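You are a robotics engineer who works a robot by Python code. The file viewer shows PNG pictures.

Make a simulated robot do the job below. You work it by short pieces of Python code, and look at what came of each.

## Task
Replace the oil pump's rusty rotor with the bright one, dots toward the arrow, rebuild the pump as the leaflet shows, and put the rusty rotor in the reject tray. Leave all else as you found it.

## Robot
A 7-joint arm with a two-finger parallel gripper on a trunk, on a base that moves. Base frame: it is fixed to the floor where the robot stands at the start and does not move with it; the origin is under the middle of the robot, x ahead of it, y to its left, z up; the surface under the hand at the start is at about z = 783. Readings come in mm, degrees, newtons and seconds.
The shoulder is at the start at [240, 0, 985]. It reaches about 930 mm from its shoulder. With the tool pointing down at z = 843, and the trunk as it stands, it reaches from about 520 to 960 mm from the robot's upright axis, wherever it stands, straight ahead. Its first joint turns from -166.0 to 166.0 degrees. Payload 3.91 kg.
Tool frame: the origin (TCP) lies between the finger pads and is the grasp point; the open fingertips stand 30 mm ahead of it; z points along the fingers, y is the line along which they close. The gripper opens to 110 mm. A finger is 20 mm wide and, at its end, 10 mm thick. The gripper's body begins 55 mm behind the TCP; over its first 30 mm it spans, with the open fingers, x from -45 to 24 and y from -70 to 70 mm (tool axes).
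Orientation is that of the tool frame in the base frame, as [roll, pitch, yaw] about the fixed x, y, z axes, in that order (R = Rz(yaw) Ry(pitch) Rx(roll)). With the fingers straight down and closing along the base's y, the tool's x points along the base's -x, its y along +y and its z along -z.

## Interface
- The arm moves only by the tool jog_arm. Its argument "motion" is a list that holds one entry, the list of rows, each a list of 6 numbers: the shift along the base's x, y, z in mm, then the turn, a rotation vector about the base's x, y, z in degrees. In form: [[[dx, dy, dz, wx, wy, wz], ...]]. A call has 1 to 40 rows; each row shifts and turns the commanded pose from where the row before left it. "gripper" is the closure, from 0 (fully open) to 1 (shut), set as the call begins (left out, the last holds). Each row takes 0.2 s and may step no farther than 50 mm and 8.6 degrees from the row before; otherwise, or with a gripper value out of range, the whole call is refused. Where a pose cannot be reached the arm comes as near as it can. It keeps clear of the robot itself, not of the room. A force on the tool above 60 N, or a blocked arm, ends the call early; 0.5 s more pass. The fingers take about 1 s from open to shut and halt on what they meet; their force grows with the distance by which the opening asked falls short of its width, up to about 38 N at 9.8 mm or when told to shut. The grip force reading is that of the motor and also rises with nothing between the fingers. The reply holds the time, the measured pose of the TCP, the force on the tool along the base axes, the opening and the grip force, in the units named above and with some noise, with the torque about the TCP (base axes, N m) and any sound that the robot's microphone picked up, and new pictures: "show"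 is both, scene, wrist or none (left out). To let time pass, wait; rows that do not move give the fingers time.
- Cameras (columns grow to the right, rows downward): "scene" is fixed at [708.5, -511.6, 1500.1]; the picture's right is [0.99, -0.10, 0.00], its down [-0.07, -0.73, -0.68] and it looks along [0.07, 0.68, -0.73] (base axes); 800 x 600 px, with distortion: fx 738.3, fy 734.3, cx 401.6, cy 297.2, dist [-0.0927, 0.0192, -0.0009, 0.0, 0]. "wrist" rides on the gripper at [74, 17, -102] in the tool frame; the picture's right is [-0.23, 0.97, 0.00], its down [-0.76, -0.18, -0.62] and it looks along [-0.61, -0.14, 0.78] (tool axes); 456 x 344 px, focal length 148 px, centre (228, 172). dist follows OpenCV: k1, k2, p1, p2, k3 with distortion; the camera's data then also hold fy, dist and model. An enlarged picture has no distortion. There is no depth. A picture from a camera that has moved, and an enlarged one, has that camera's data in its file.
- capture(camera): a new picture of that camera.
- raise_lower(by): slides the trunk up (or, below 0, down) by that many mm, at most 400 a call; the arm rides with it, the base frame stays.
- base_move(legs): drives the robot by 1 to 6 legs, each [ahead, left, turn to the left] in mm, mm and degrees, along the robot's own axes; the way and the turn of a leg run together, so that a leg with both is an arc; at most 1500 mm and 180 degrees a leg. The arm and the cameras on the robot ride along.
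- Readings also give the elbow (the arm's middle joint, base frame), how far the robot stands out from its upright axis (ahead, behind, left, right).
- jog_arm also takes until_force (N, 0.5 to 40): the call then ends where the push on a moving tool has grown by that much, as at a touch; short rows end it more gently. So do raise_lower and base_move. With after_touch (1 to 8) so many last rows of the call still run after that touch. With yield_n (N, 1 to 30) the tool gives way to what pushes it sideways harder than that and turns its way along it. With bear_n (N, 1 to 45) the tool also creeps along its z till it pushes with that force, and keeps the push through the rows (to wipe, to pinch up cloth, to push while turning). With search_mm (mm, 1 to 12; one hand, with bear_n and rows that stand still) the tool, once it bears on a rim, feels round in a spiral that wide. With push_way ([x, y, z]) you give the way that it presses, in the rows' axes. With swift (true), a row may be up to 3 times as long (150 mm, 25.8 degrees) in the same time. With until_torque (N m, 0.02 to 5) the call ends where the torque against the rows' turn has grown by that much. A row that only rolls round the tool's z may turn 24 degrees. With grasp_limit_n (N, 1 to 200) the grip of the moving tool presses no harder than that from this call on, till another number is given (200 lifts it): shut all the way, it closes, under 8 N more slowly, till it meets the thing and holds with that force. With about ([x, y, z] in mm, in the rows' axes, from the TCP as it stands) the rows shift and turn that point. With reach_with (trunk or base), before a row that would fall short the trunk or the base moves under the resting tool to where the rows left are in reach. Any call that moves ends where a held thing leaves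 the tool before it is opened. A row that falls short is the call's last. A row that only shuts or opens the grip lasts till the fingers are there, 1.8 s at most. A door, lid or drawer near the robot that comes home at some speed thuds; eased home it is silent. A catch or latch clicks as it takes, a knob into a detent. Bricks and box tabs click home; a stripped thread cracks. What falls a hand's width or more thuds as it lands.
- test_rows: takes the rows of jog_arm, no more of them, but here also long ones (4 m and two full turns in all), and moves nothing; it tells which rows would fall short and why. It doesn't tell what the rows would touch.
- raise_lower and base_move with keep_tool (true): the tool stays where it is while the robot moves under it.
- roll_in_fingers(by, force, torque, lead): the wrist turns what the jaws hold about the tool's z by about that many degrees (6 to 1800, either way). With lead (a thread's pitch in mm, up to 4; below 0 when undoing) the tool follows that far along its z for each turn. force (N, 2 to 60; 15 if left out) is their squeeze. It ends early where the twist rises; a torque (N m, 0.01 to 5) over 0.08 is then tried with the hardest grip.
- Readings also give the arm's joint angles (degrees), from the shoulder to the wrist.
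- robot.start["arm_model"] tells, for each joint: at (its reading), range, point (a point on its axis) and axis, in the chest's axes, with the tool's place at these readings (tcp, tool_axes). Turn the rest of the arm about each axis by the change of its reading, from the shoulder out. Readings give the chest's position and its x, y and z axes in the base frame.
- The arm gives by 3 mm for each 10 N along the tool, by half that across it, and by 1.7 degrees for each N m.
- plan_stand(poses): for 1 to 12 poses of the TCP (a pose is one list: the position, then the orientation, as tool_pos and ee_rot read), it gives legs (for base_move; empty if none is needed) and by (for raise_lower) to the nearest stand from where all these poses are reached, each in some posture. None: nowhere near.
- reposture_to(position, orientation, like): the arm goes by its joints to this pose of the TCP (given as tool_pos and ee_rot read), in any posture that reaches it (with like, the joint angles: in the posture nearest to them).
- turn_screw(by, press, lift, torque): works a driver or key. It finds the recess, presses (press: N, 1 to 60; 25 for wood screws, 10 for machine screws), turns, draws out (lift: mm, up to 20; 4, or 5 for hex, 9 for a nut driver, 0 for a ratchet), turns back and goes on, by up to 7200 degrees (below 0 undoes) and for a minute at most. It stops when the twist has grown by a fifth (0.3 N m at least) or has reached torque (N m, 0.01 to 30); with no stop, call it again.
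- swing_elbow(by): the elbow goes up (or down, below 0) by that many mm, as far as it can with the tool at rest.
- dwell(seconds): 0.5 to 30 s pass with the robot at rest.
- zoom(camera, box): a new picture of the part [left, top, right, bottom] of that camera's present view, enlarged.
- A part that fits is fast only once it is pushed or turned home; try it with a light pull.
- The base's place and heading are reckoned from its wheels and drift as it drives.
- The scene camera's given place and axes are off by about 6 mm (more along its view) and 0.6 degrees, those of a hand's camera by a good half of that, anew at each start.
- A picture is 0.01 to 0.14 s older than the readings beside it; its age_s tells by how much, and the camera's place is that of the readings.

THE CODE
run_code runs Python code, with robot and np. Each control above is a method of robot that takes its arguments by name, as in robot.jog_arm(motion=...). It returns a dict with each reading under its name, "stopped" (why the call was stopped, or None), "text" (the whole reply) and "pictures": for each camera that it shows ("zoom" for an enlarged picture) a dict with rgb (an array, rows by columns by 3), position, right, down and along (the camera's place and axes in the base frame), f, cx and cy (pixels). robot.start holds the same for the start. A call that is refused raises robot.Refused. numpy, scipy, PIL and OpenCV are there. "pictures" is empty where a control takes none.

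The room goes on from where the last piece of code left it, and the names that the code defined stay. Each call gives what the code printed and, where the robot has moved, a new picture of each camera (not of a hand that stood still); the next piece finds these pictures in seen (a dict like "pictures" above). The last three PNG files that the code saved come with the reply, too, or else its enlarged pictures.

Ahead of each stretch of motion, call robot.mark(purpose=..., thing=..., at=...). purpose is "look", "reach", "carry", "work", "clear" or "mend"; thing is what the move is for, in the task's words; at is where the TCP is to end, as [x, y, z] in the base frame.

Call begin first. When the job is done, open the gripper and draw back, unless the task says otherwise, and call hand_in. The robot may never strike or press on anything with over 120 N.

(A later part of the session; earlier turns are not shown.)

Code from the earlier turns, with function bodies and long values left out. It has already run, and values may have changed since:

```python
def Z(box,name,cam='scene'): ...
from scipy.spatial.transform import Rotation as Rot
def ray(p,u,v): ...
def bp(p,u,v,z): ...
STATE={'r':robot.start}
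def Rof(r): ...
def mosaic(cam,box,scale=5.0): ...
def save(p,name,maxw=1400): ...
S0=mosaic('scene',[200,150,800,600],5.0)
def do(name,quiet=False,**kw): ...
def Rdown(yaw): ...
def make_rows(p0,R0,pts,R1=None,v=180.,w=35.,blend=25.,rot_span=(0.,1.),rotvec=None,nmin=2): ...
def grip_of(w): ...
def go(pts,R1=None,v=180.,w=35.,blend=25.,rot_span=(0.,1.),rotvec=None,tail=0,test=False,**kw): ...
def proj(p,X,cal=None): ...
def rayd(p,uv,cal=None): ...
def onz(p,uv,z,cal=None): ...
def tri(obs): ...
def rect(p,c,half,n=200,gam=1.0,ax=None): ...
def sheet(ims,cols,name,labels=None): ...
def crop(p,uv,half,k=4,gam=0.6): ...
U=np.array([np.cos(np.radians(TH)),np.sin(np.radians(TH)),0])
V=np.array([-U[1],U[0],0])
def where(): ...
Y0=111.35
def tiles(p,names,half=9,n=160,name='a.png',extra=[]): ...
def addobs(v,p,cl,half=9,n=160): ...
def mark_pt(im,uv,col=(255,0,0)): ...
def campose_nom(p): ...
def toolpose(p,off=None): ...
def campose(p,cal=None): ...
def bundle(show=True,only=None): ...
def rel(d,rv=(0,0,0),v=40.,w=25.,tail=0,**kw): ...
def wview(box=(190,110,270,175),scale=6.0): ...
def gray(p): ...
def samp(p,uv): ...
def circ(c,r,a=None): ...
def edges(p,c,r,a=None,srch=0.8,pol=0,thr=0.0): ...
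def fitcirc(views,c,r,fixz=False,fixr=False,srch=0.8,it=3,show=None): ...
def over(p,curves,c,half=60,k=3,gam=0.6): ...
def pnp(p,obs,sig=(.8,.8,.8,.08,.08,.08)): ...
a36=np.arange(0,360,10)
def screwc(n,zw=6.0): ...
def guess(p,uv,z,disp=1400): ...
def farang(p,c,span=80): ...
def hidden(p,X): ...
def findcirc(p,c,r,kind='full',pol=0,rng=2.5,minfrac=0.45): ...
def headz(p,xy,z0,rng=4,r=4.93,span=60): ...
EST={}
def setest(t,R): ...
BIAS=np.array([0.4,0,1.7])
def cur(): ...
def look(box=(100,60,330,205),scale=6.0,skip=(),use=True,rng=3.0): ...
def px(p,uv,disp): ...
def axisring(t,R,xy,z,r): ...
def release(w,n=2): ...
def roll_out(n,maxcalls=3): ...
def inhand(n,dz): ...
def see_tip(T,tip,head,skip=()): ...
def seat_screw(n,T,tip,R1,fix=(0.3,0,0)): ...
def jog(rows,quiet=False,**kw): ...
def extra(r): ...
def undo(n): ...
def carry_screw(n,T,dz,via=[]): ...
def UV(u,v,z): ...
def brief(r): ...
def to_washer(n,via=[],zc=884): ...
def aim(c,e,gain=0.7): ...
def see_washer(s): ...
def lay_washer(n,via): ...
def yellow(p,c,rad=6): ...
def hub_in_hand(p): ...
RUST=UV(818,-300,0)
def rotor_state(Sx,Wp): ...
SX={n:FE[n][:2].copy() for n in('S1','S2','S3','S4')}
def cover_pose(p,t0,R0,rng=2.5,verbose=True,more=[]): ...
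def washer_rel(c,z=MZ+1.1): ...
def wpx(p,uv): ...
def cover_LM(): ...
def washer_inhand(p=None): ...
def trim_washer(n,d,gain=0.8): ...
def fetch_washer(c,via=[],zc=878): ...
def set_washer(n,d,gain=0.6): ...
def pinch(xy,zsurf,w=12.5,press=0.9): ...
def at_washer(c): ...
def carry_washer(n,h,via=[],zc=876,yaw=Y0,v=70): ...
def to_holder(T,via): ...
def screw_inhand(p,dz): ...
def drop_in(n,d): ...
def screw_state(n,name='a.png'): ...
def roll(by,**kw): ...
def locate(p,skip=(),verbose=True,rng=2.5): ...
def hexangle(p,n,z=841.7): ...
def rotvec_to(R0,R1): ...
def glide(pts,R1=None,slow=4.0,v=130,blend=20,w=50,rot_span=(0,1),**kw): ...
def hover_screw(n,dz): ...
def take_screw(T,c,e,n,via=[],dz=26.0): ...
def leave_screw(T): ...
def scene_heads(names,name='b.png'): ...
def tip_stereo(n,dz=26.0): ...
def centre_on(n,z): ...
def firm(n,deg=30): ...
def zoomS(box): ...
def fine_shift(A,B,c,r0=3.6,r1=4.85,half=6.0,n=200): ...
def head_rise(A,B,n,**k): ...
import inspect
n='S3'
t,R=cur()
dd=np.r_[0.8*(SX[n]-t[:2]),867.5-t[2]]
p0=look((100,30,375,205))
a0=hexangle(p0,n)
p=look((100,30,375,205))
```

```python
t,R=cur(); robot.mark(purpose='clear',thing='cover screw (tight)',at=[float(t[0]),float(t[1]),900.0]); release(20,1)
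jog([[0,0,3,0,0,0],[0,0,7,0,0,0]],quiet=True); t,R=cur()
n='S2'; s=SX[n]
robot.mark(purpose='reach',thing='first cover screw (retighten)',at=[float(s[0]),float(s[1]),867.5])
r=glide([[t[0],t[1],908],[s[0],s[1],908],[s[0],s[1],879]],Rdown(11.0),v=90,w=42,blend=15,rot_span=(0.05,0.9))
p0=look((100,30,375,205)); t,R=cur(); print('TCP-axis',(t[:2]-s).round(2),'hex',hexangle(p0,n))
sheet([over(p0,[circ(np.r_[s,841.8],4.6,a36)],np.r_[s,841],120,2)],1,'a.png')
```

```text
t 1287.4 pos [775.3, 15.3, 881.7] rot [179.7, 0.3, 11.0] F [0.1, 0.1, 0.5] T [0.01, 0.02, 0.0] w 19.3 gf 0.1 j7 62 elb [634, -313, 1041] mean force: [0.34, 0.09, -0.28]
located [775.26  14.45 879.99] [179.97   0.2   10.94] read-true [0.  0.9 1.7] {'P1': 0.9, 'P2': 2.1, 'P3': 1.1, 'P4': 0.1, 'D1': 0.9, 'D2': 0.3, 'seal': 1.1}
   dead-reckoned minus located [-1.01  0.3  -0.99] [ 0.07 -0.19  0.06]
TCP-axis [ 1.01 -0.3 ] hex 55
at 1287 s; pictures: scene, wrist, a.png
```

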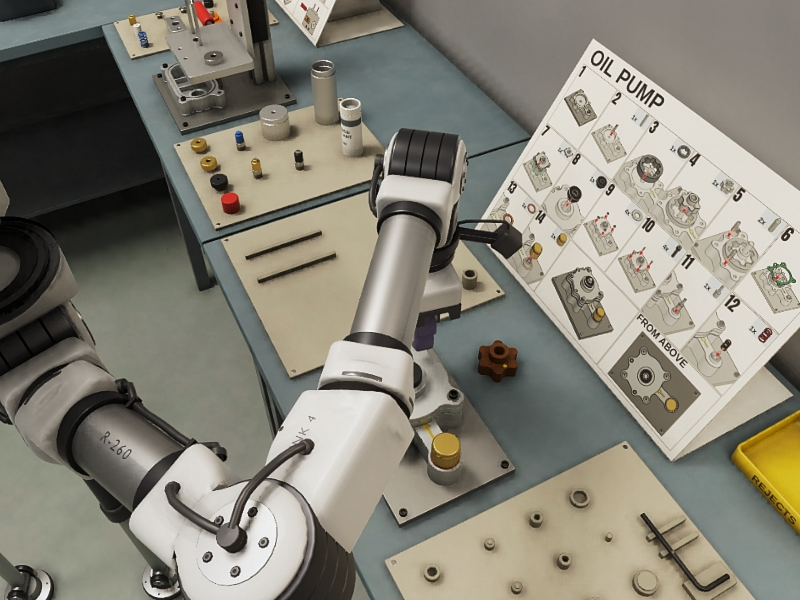

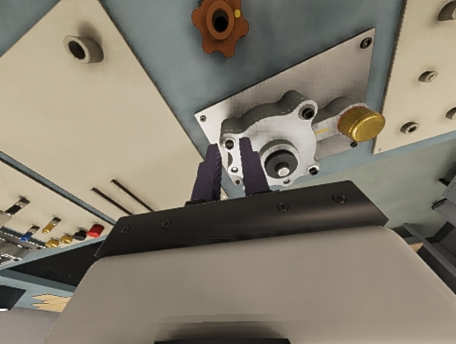

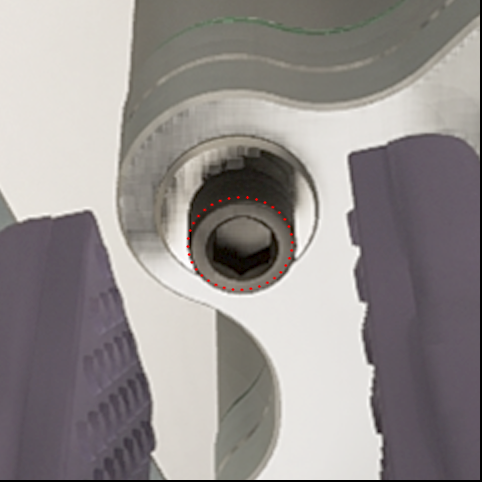

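```python
Sx=mosaic('scene',[335,325,475,480],6.0); print('S3 rise',head_rise(S0,Sx,'S3'),headz(Sx,SX['S3'],842,3),headz(S0,SX['S3'],842,3))
a0=hexangle(p0,n); t,R=cur()
go([[t[0]+0.9*(s[0]-t[0]),t[1]+0.9*(s[1]-t[1]),873],[t[0]+0.9*(s[0]-t[0]),t[1]+0.9*(s[1]-t[1]),867.5]],v=22,blend=3,tail=1,quiet=True)
robot.mark(purpose='work',thing='first cover screw (retighten)',at=[float(s[0]),float(s[1]),867.5])
jog([[0]*6]*2,gripper=1.0)
r=jog([[0,0,0,0,0,-2.5]]*32+[[0]*6]*2,until_torque=0.35)
p=look((100,30,375,205)); print('hex',a0,'->',hexangle(p,n),headz(p,SX[n],842,3))
sheet([rect(q,np.r_[SX[n],841.7],8,240,0.5) for q in (p0,p)],2,'a.png')
```

```text
S3 rise -0.019 (np.float64(841.8), np.float32(1.09)) (np.float64(841.85), np.float32(1.15))
t 1289.7 pos [774.1, 15.0, 868.6] rot [179.9, 0.3, 10.9] F [-0.2, -1.2, 0.4] T [0.0, -0.05, 0.0] w 8.5 gf 38.3 j7 62 elb [637, -316, 1035] mean force: [-0.05, -0.66, 1.63]
t 1297.2 pos [774.1, 15.5, 868.2] rot [180.0, 0.2, -68.6] F [-0.6, 0.6, 0.1] T [-0.01, -0.02, 0.09] w 8.5 gf 37.8 j7 138 elb [620, -312, 1090] mean force: [0.2, -0.1, 0.5]
located [773.51  14.97 866.86] [-179.9     0.07  -68.61] read-true [0.6 0.5 1.3] {'P1': 5.2, 'LB': 1.8, 'D1': 0.5, 'D2': 0.8, 'seal': 0.3}
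   dead-reckoned minus located [ 0.84 -0.25  0.64] [ 0.08  0.17 -0.45]
hex 55 -> 13 (np.float64(841.55), np.float32(1.08))
at 1297 s; pictures: scene, wrist, a.png
```

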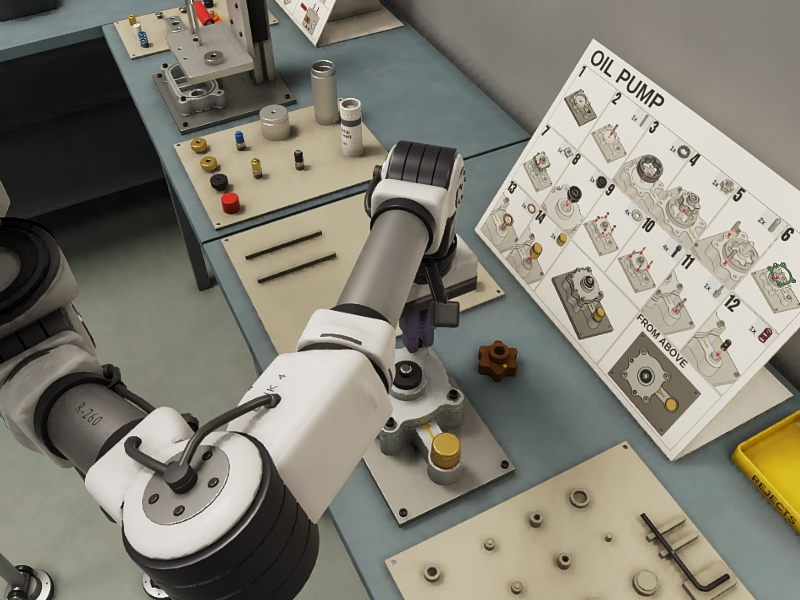

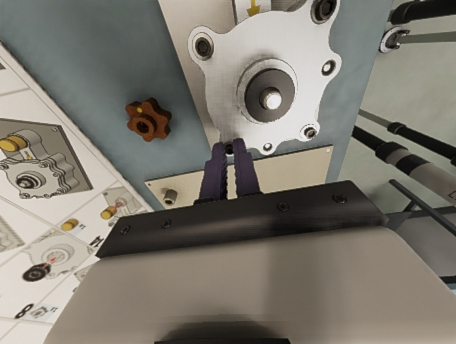

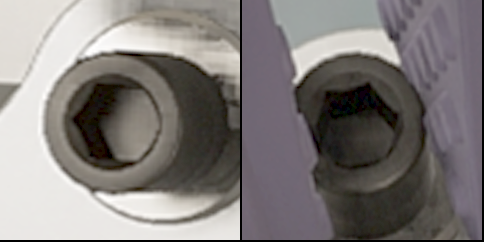

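```python
A=mosaic('scene',[575,195,700,310],6.0); save(A['rgb'],'a.png')
B=mosaic('scene',[540,255,715,425],6.0); save(B['rgb'],'b.png')
Sx=mosaic('scene',[335,325,475,480],6.0); print('S3 rise',head_rise(S0,Sx,'S3'),'hex',hexangle(Sx,'S3'),hexangle(S0,'S3'))
sheet([rect(q,np.r_[SX['S3'],841.7]-[0,2,0],11,330,0.55) for q in (S0,Sx)],2,'c.png')
```

```text
S3 rise -0.03 hex 1 23
at 1297 s; pictures: a.png, b.png, c.png
```

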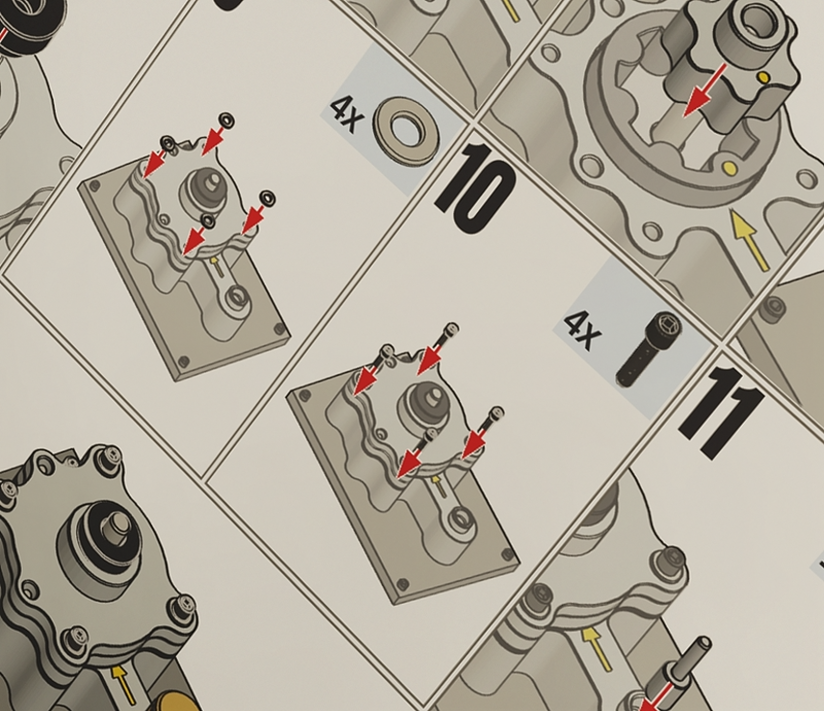

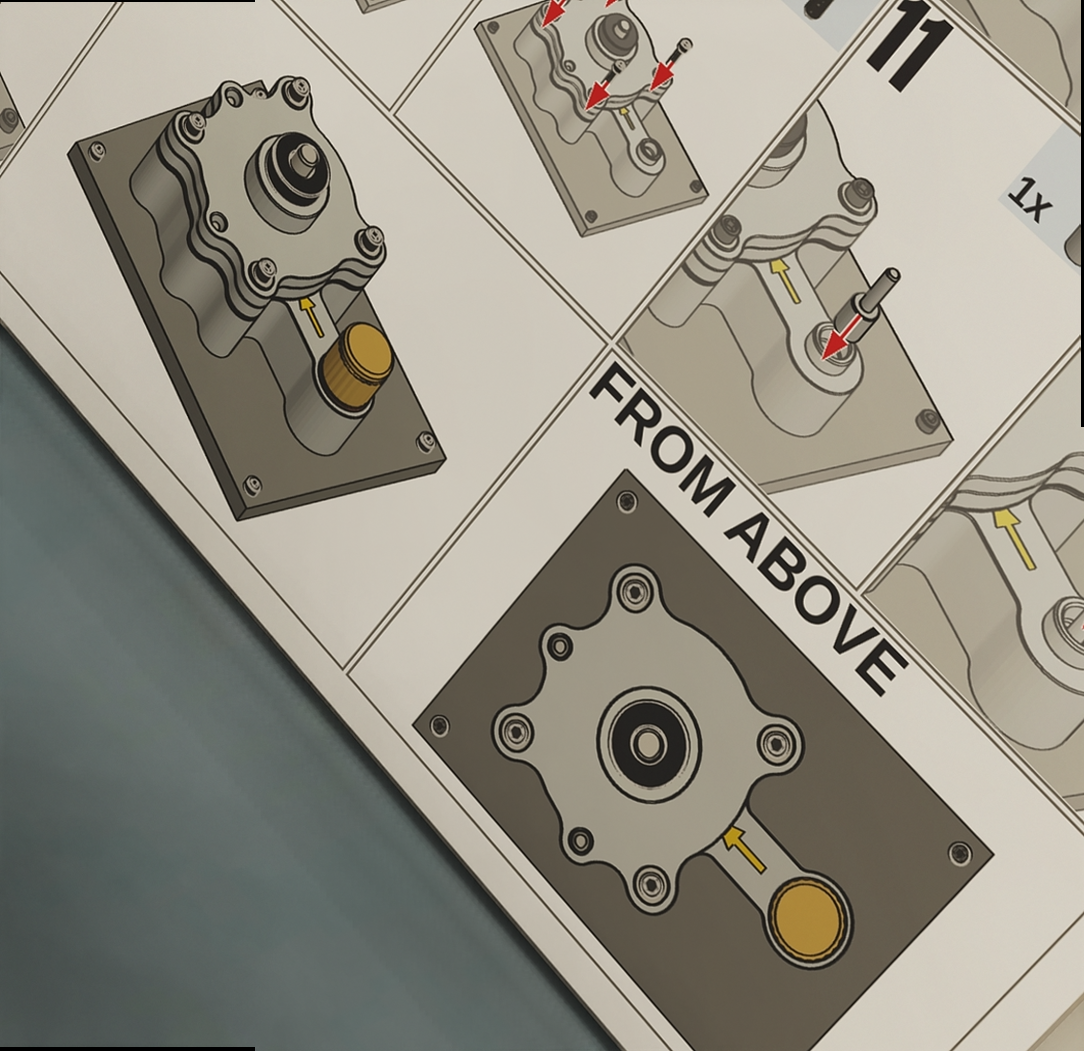

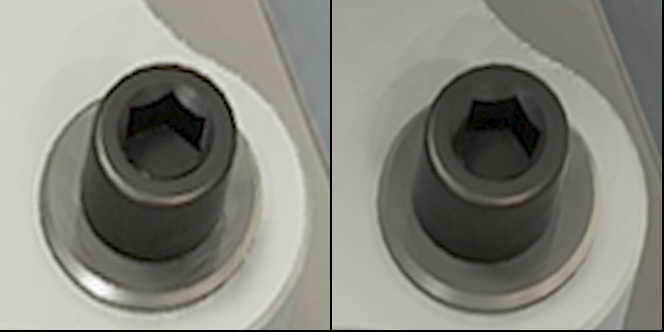

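```python
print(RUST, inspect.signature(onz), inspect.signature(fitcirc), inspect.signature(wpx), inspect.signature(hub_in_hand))
A=mosaic('scene',[462,325,532,395],6.0)
c0=np.r_[RUST[:2],806.5]
f=findcirc(A,c0,11.8,'far',0,3.0); print(f)
sheet([over(A,[circ(c0,11.8,a36),circ(f[0],11.8,a36)],c0,170,2)],1,'a.png')
B=mosaic('scene',[660,370,800,560],5.0); save(B['rgb'],'b.png')
print(B['rgb'].shape)
```

```text
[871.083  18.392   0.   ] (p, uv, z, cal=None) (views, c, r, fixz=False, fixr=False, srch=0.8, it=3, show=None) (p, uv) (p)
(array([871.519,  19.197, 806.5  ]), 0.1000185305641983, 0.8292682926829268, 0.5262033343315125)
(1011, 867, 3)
at 1297 s; pictures: a.png, b.png
```

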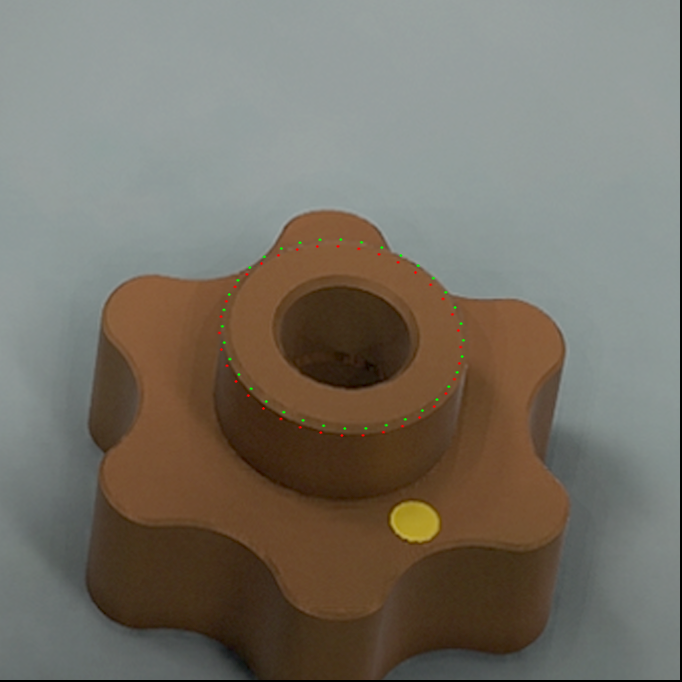

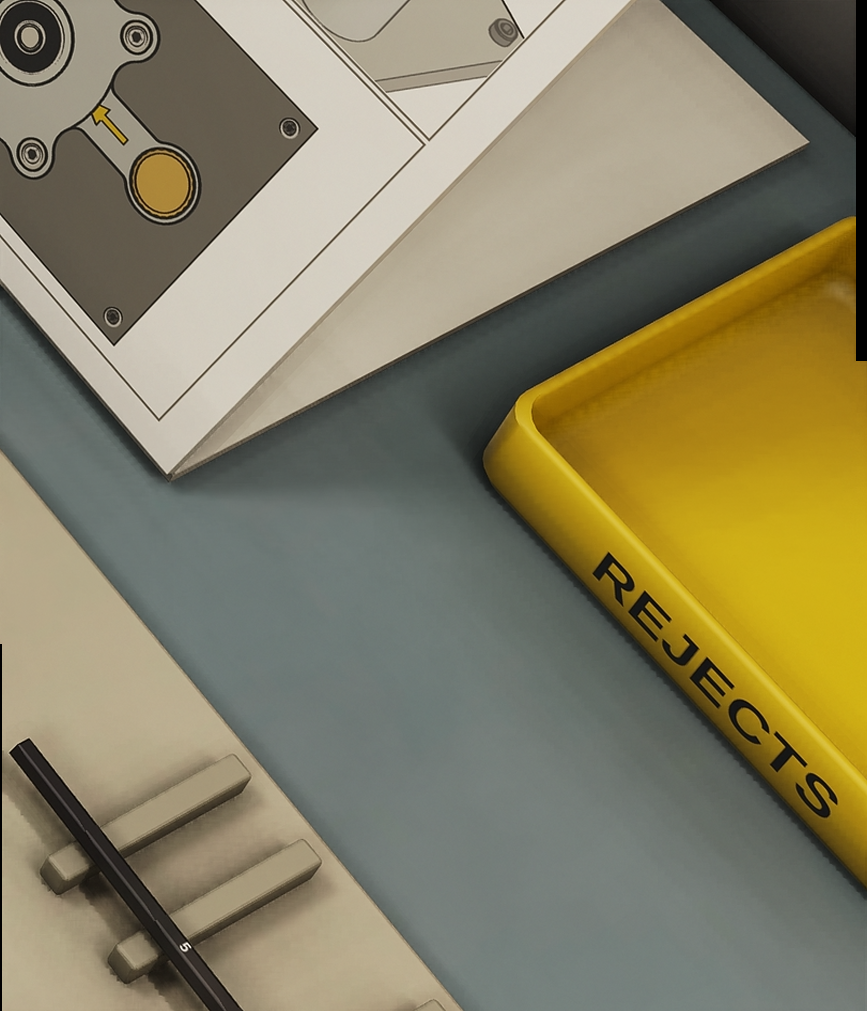

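```python
def uvof(X): return np.array([X@U,X@V,X[2]]).round(1)
BZ=776.5
for nm,px,z in [('tray bottom near-left',(485,468),BZ),('bottom front edge',(866,893),BZ),('leaflet front corner',(172,481),BZ),('leaflet back corner',(809,143),BZ+1)]:
    X=np.ravel(onz(B,np.array(px,float),z)); print(nm,X.round(1),uvof(X))
for z in (795,800,805,810):
    print(z,[uvof(np.ravel(onz(B,np.array(px,float),z)))[:2] for px in [(516,410),(526,394),(845,217),(866,795),(600,510)]])
for nm,px in [('text start',(605,565)),('text end',(822,805))]:
    print(nm,uvof(np.ravel(onz(B,np.array(px,float),790))))
print(U,V)
```

```text
tray bottom near-left [1109.7 -138.3  776.5] [ 983.2 -532.8  776.5]
bottom front edge [1146.7 -238.   776.5] [ 981.3 -639.1  776.5]
leaflet front corner [1040.7 -134.5  776.5] [ 920.3 -504.1  776.5]
leaflet back corner [1219.   -64.6  777.5] [1111.9 -503.9  777.5]
795 [array([ 986. , -530.3]), array([ 990.9, -528.4]), array([1087.7, -527.4]), array([ 984., -627.]), array([ 984.2, -556.2])]
800 [array([ 982.3, -531.7]), array([ 987.1, -529.8]), array([1083.3, -528.8]), array([ 980.3, -627.7]), array([ 980.5, -557.4])]
805 [array([ 978.6, -533.1]), array([ 983.4, -531.2]), array([1078.8, -530.2]), array([ 976.6, -628.4]), array([ 976.8, -558.6])]
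810 [array([ 974.9, -534.5]), array([ 979.6, -532.6]), array([1074.4, -531.7]), array([ 972.9, -629.1]), array([ 973.1, -559.9])]
text start [ 979.2 -565.   790. ]
text end [ 978.2 -623.7  790. ]
[0.931 0.364 0.   ] [-0.364  0.931  0.   ]
at 1297 s; pictures: none, as the robot has not moved
```

```python
C=mosaic('scene',[0,230,400,600],2.5); save(C['rgb'],'a.png')
W=wview((0,0,456,344),3.0); save(W['rgb'],'b.png')
TR=UV(1028,-598,826.0); print(TR)
eul=lambda R: Rot.from_matrix(R).as_euler('xyz',degrees=True).round(2).tolist()
print(robot.plan_stand(poses=[list(map(float,TR))+eul(Rdown(Y0-180)),[float(TR[0]),float(TR[1]),920.]+eul(Rdown(Y0-180))])['text'])
print(STATE['r']['text'])
```

```text
[1175.163 -182.704  826.   ]
legs: [[225.0, -75.0, 0.0]]
by: 0.0
time_s: 1297.2
tool_pos: [774.1, 15.5, 868.2]
ee_rot: [180.0, 0.2, -68.6]
contact_force: [-0.6, 0.6, 0.1]
mean force: [0.2, -0.1, 0.5]
torque: [-0.01, -0.02, 0.09]
gripper_width: 8.5
grip_force: 37.8
joint angles: [55.0, 109.9, -82.0, 124.1, -68.9, 85.1, 138.3]
elbow: [619.6, -311.5, 1090.0]
joints allow a turn about the tool's z of: [40.0, -310.0]
trunk travel left (down, up): [-478.0, 204.0]
robot x, y, heading: [154.4, -56.7, 0.1]
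stands out: [679.0, 340.0, 340.0, 340.0]
chest position: [295.8, -55.1, 963.4]
chest axes: [[1.0, 0.0014, 0.0], [-0.0014, 1.0, 0.0], [0.0, 0.0, 1.0]]
at 1297 s; pictures: scene, wrist, a.png, b.png
```

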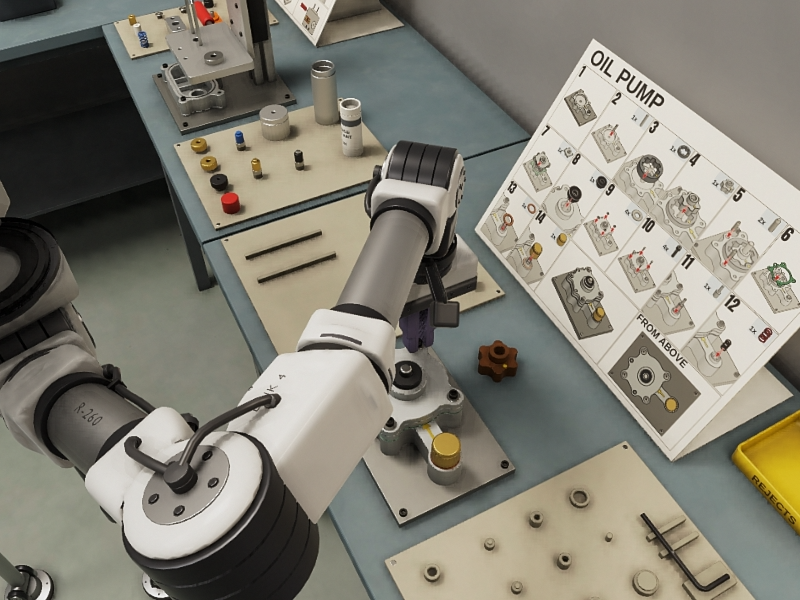

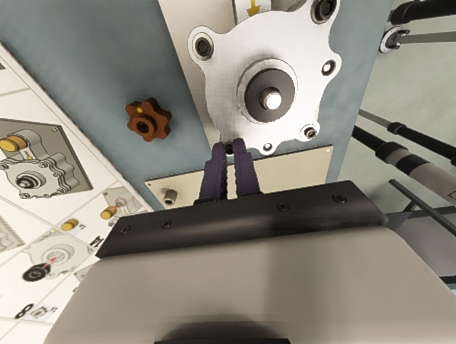

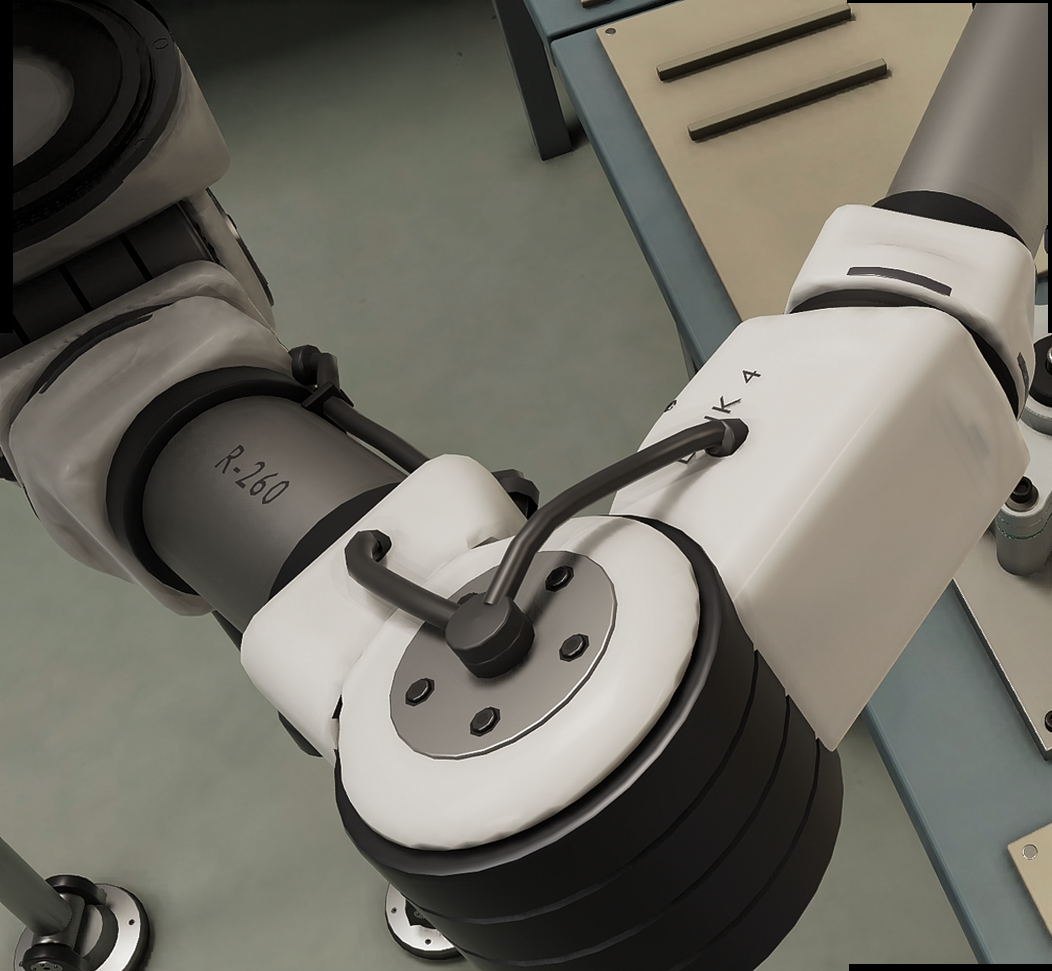

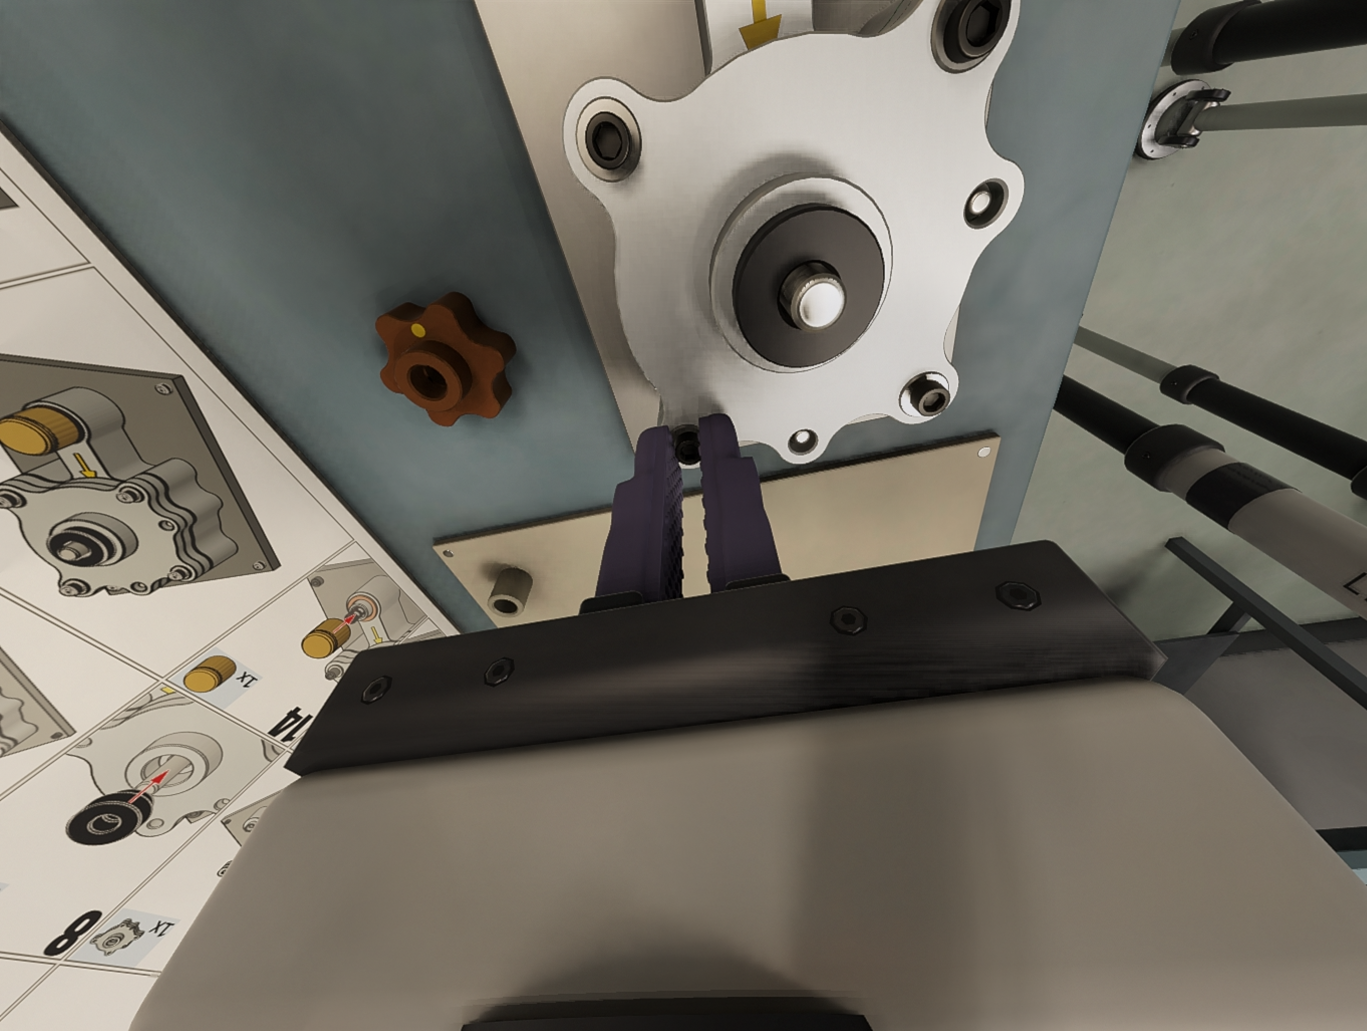

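```python
t,R=cur(); robot.mark(purpose='clear',thing='cover screw (tight)',at=[float(t[0]),float(t[1]),890.0]); release(20,1)
jog([[0,0,3,0,0,0],[0,0,7,0,0,0]],quiet=True); t,R=cur()
G=np.array([871.4,18.8])
robot.mark(purpose='reach',thing='rusty rotor',at=[float(G[0]),float(G[1]),827.0])
r=glide([[t[0],t[1],895],[G[0],G[1],895],[G[0],G[1],846]],Rdown(Y0-180),v=110,w=42,blend=18,gripper=grip_of(38))
e=EST['t'].copy(); p=look((100,20,375,205)); t,R=cur()
f=findcirc(p,np.r_[G,806.5],11.8,'far',0,3.5); print('hub',f,'TCP',t)
Sx=mosaic('scene',[335,325,475,480],6.0)
for k in SX: print(k,head_rise(S0,Sx,k))
sheet([over(p,[circ(np.r_[G,806.5],11.8,a36),circ(f[0],11.8,a36)],np.r_[G,806.5],200,1.5)],1,'a.png')
```

```text
t 1301.6 pos [871.8, 18.6, 848.0] rot [-180.0, 0.3, -68.7] F [0.4, -0.3, -0.8] T [0.01, -0.02, 0.02] w 37.6 gf 0.0 j7 130 elb [667, -280, 1060] mean force: [0.16, -0.3, 0.19]
located [872.33  18.47 846.02] [-179.96    0.15  -68.71] read-true [-0.5  0.1  2. ] {'P2': 0.2}
   dead-reckoned minus located [-0.93  0.33 -0.02] [-0.16 -0.02  0.06]
hub (array([871.296,  18.701, 806.5  ]), 0.03851757132547995, 0.7317073170731707, 0.4714193046092987) TCP [872.331  18.475 846.02 ]
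S1 -0.018
S2 0.28
S3 -1.179
S4 -0.01
Traceback (most recent call last):
  File "code139", line 10, in <module>
    sheet([over(p,[circ(np.r_[G,806.5],11.8,a36),circ(f[0],11.8,a36)],np.r_[G,806.5],200,1.5)],1,'a.png')
           ~~~~^^^^^^^^^^^^^^^^^^^^^^^^^^^^^^^^^^^^^^^^^^^^^^^^^^^^^^^^^^^^^^^^^^^^^^^^^^^^^^
  File "code20", line 30, in over
    uv0=proj(p,c) if len(c)==3 else np.array(c); im=crop(p,uv0,half,k,gam).copy()
                                                    ~~~~^^^^^^^^^^^^^^^^^^
  File "code13", line 13, in crop
    im=cv2.warpAffine(p['rgb'],M,(2*half*k,2*half*k),flags=cv2.INTER_CUBIC)
cv2.error: OpenCV(4.12.0) :-1: error: (-5:Bad argument) in function 'warpAffine'
> Overload resolution failed:
>  - Can't parse 'dsize'. Sequence item with index 0 has a wrong type
>  - Can't parse 'dsize'. Sequence item with index 0 has a wrong type
at 1302 s; pictures: scene, wrist, 2048_zoom.png, 2049_zoom.png, 2050_zoom.png
```

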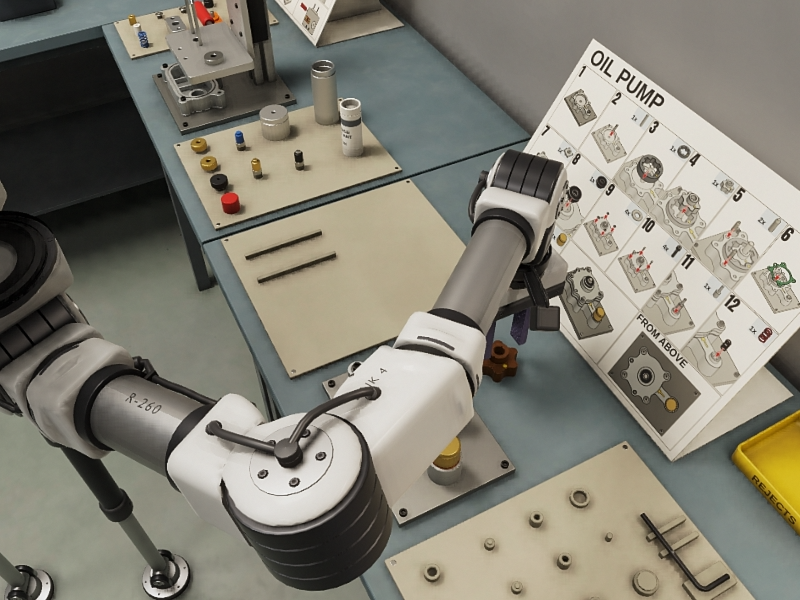

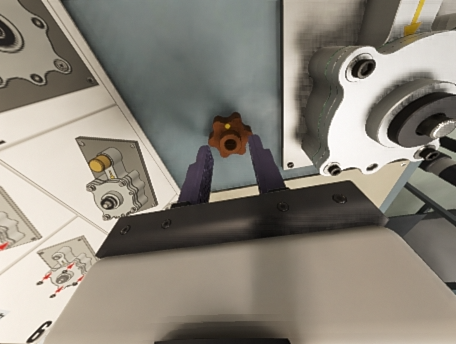

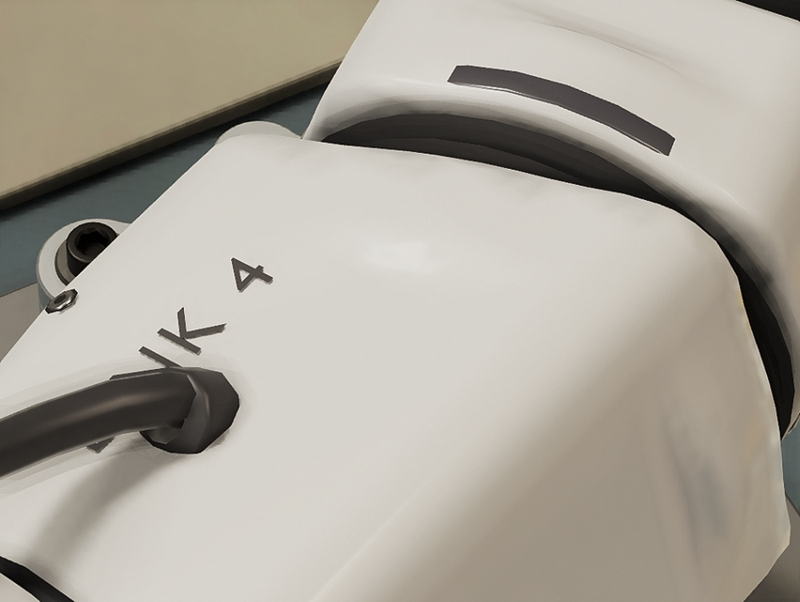

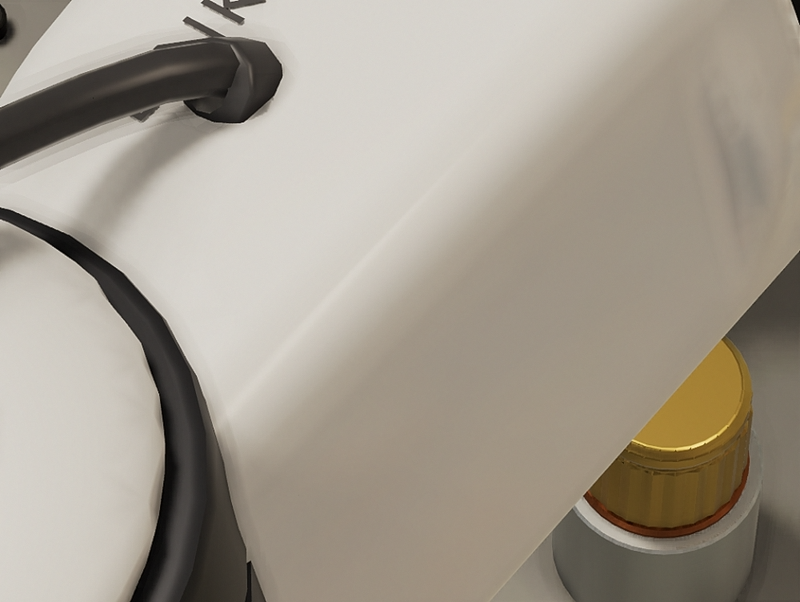

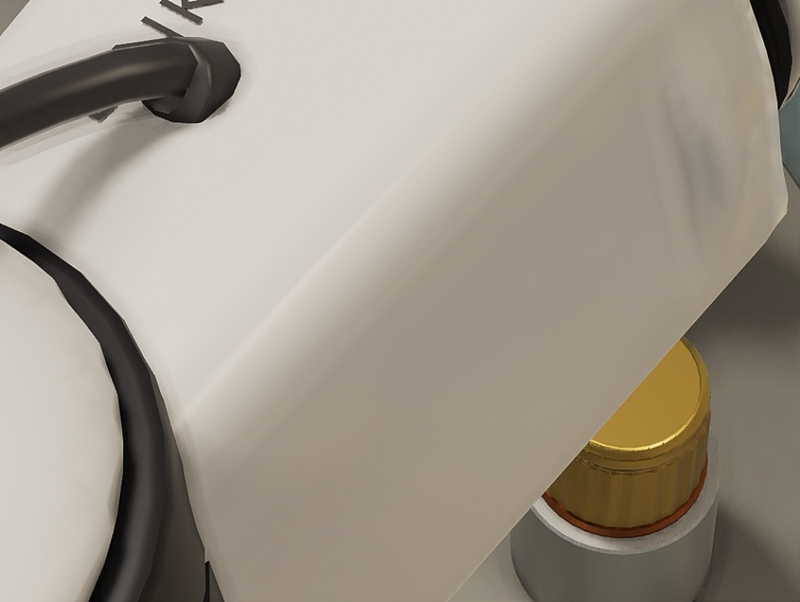

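```python
go([[871.4,18.7,836],[871.4,18.7,826.8]],v=30,blend=3,quiet=True)
r=jog([[0]*6]*2,gripper=1.0); t,R=cur()
M=UV(850,-446,905.0)
robot.mark(purpose='carry',thing='rusty rotor (to the reject tray)',at=[float(TR[0]),float(TR[1]),830.0])
if 20<r['gripper_width']<26:
    jog([[0,0,2,0,0,0],[0,0,4,0,0,0],[0,0,7,0,0,0]],quiet=True); t,R=cur()
    r=go([[t[0],t[1],905],M],v=110,blend=25,tail=2)
p=wview((100,20,375,205),4.0); save(p['rgb'],'a.png')
```

```text
t 1303.9 pos [872.0, 20.5, 828.7] rot [179.9, 0.3, -69.1] F [-0.6, 0.5, 0.3] T [0.02, 0.03, 0.03] w 23.6 gf 37.8 j7 130 elb [667, -281, 1049] mean force: [-0.12, 0.2, -0.05]
t 1307.9 pos [954.1, -104.5, 906.2] rot [179.6, 0.0, -69.1] F [0.5, -0.6, -3.7] T [-0.01, 0.01, 0.0] w 23.6 gf 37.7 j7 106 elb [647, -295, 1077] mean force: [0.19, 0.1, -1.67]
at 1308 s; pictures: scene, wrist, a.png
```

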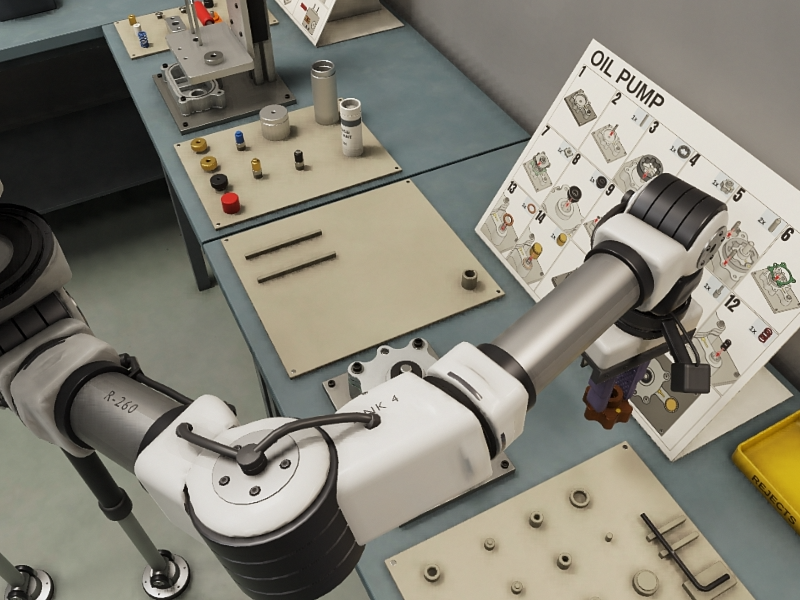

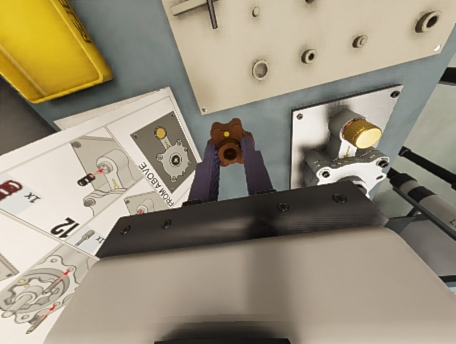

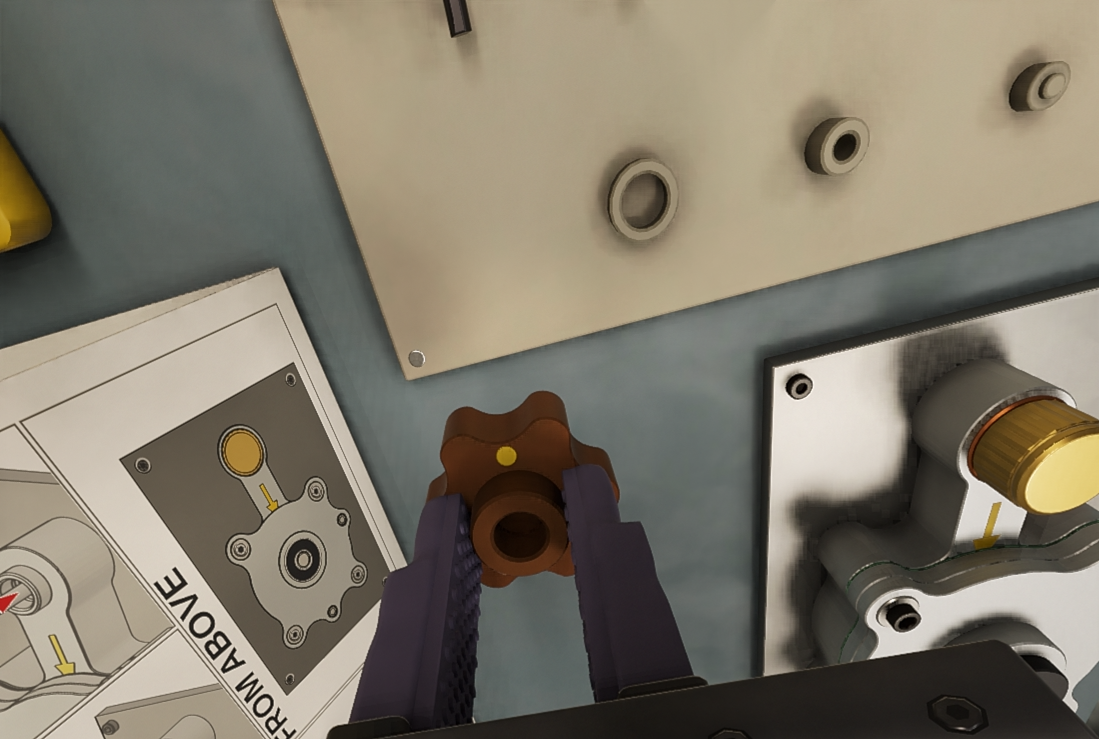

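```python
W=wview((0,0,228,172),5.0); save(W['rgb'],'a.png'); print(W['rgb'].shape)
Sf=mosaic('scene',[560,20,800,470],2.0); save(Sf['rgb'],'b.png')
def onplane(p,uv,nrm,d):
    o,dd=rayd(p,np.array(uv,float)); dd=np.ravel(dd); s=(d-o@nrm)/(dd@nrm); return o+s*dd
for px in [(485,500)]: pass
print(uvof(onplane(B,(632,2),V,-504.0)))
```

```text
(860, 1140, 3)
[ 990.7 -504.   906.7]
at 1308 s; pictures: a.png, b.png
```

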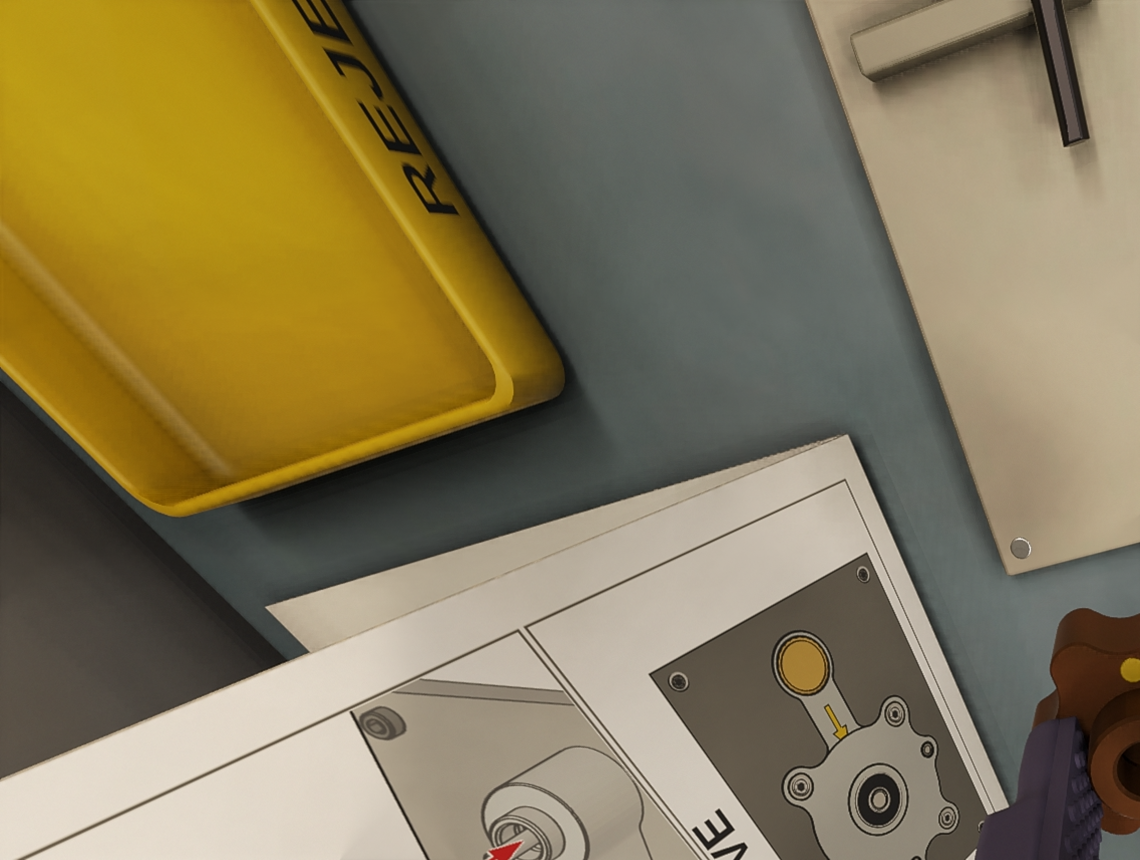

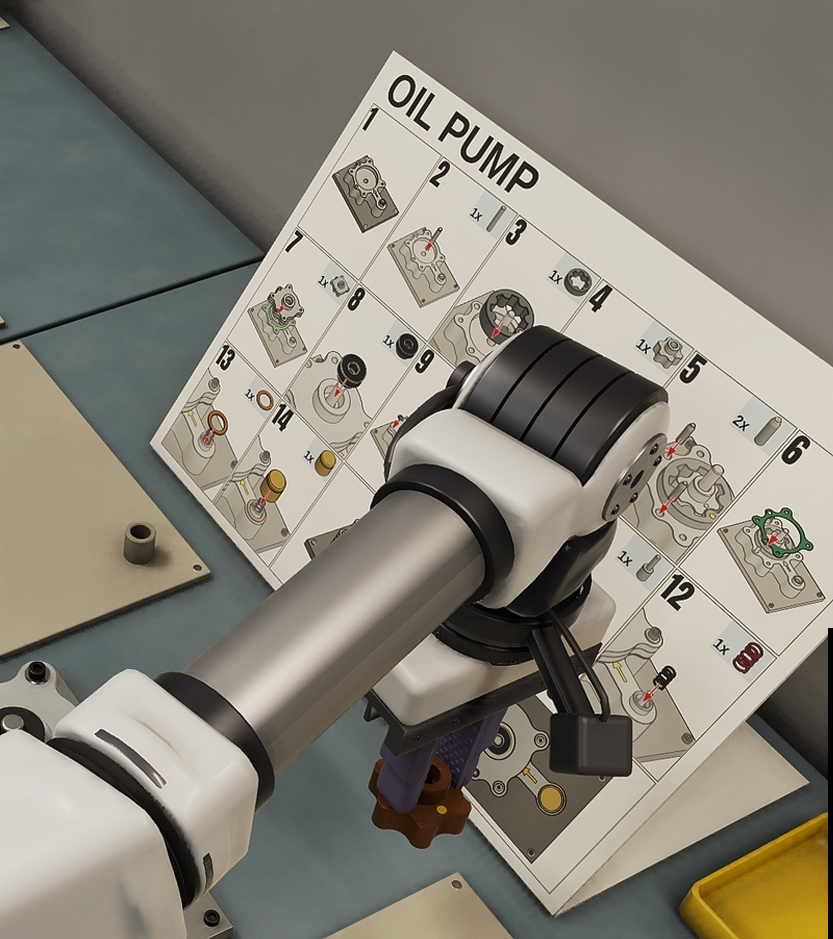

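```python
for nm,px,z in [('rim near-left',(512,400),800),('rim far-left',(172,516),800),('rim far',(0,368),800),('bench rear',(285,660),BZ),('leaflet back corner',(266,606),BZ+1),('leaflet front',(848,436),BZ)]:
    print(nm,uvof(np.ravel(onz(W,np.array(px,float),z))))
t,R=cur(); rp0=np.array(STATE['r']['tool_pos'])
r=do('base_move',legs=[[110,-120,0]])
setest(np.array(r['tool_pos'])-BIAS,Rof(r)); print(uvof(cur()[0]))
p=wview((0,0,456,230),2.5); save(p['rgb'],'a.png')
```

```text
rim near-left [ 982.6 -530.9  800. ]
rim far-left [1085.8 -530.1  800. ]
rim far [1091.1 -564.2  800. ]
bench rear [1123.8 -488.8  776.5]
leaflet back corner [1111.9 -504.2  777.5]
leaflet front [ 917.6 -503.3  776.5]
base_move -> time_s: 1309.7
tool_pos: [1064.1, -223.9, 906.1]
ee_rot: [179.7, 0.1, -69.2]
contact_force: [0.0, -0.4, -1.8]
torque: [0.02, 0.02, 0.01]
gripper_width: 23.6
grip_force: 38.3
joint angles: [49.3, 105.4, -87.0, 85.7, -74.8, 94.4, 106.5]
elbow: [758.5, -413.9, 1077.8]
trunk travel left (down, up): [-495.0, 188.0]
robot x, y, heading: [265.4, -176.9, -0.1]
stands out: [859.0, 340.0, 340.0, 340.0]
chest position: [407.9, -174.3, 979.3]
chest axes: [[1.0, 0.0001, -0.0003], [-0.0001, 1.0, 0.0], [0.0003, 0.0, 1.0]]
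[ 909.2 -595.8  904.4]
at 1310 s; pictures: scene, wrist, a.png
```

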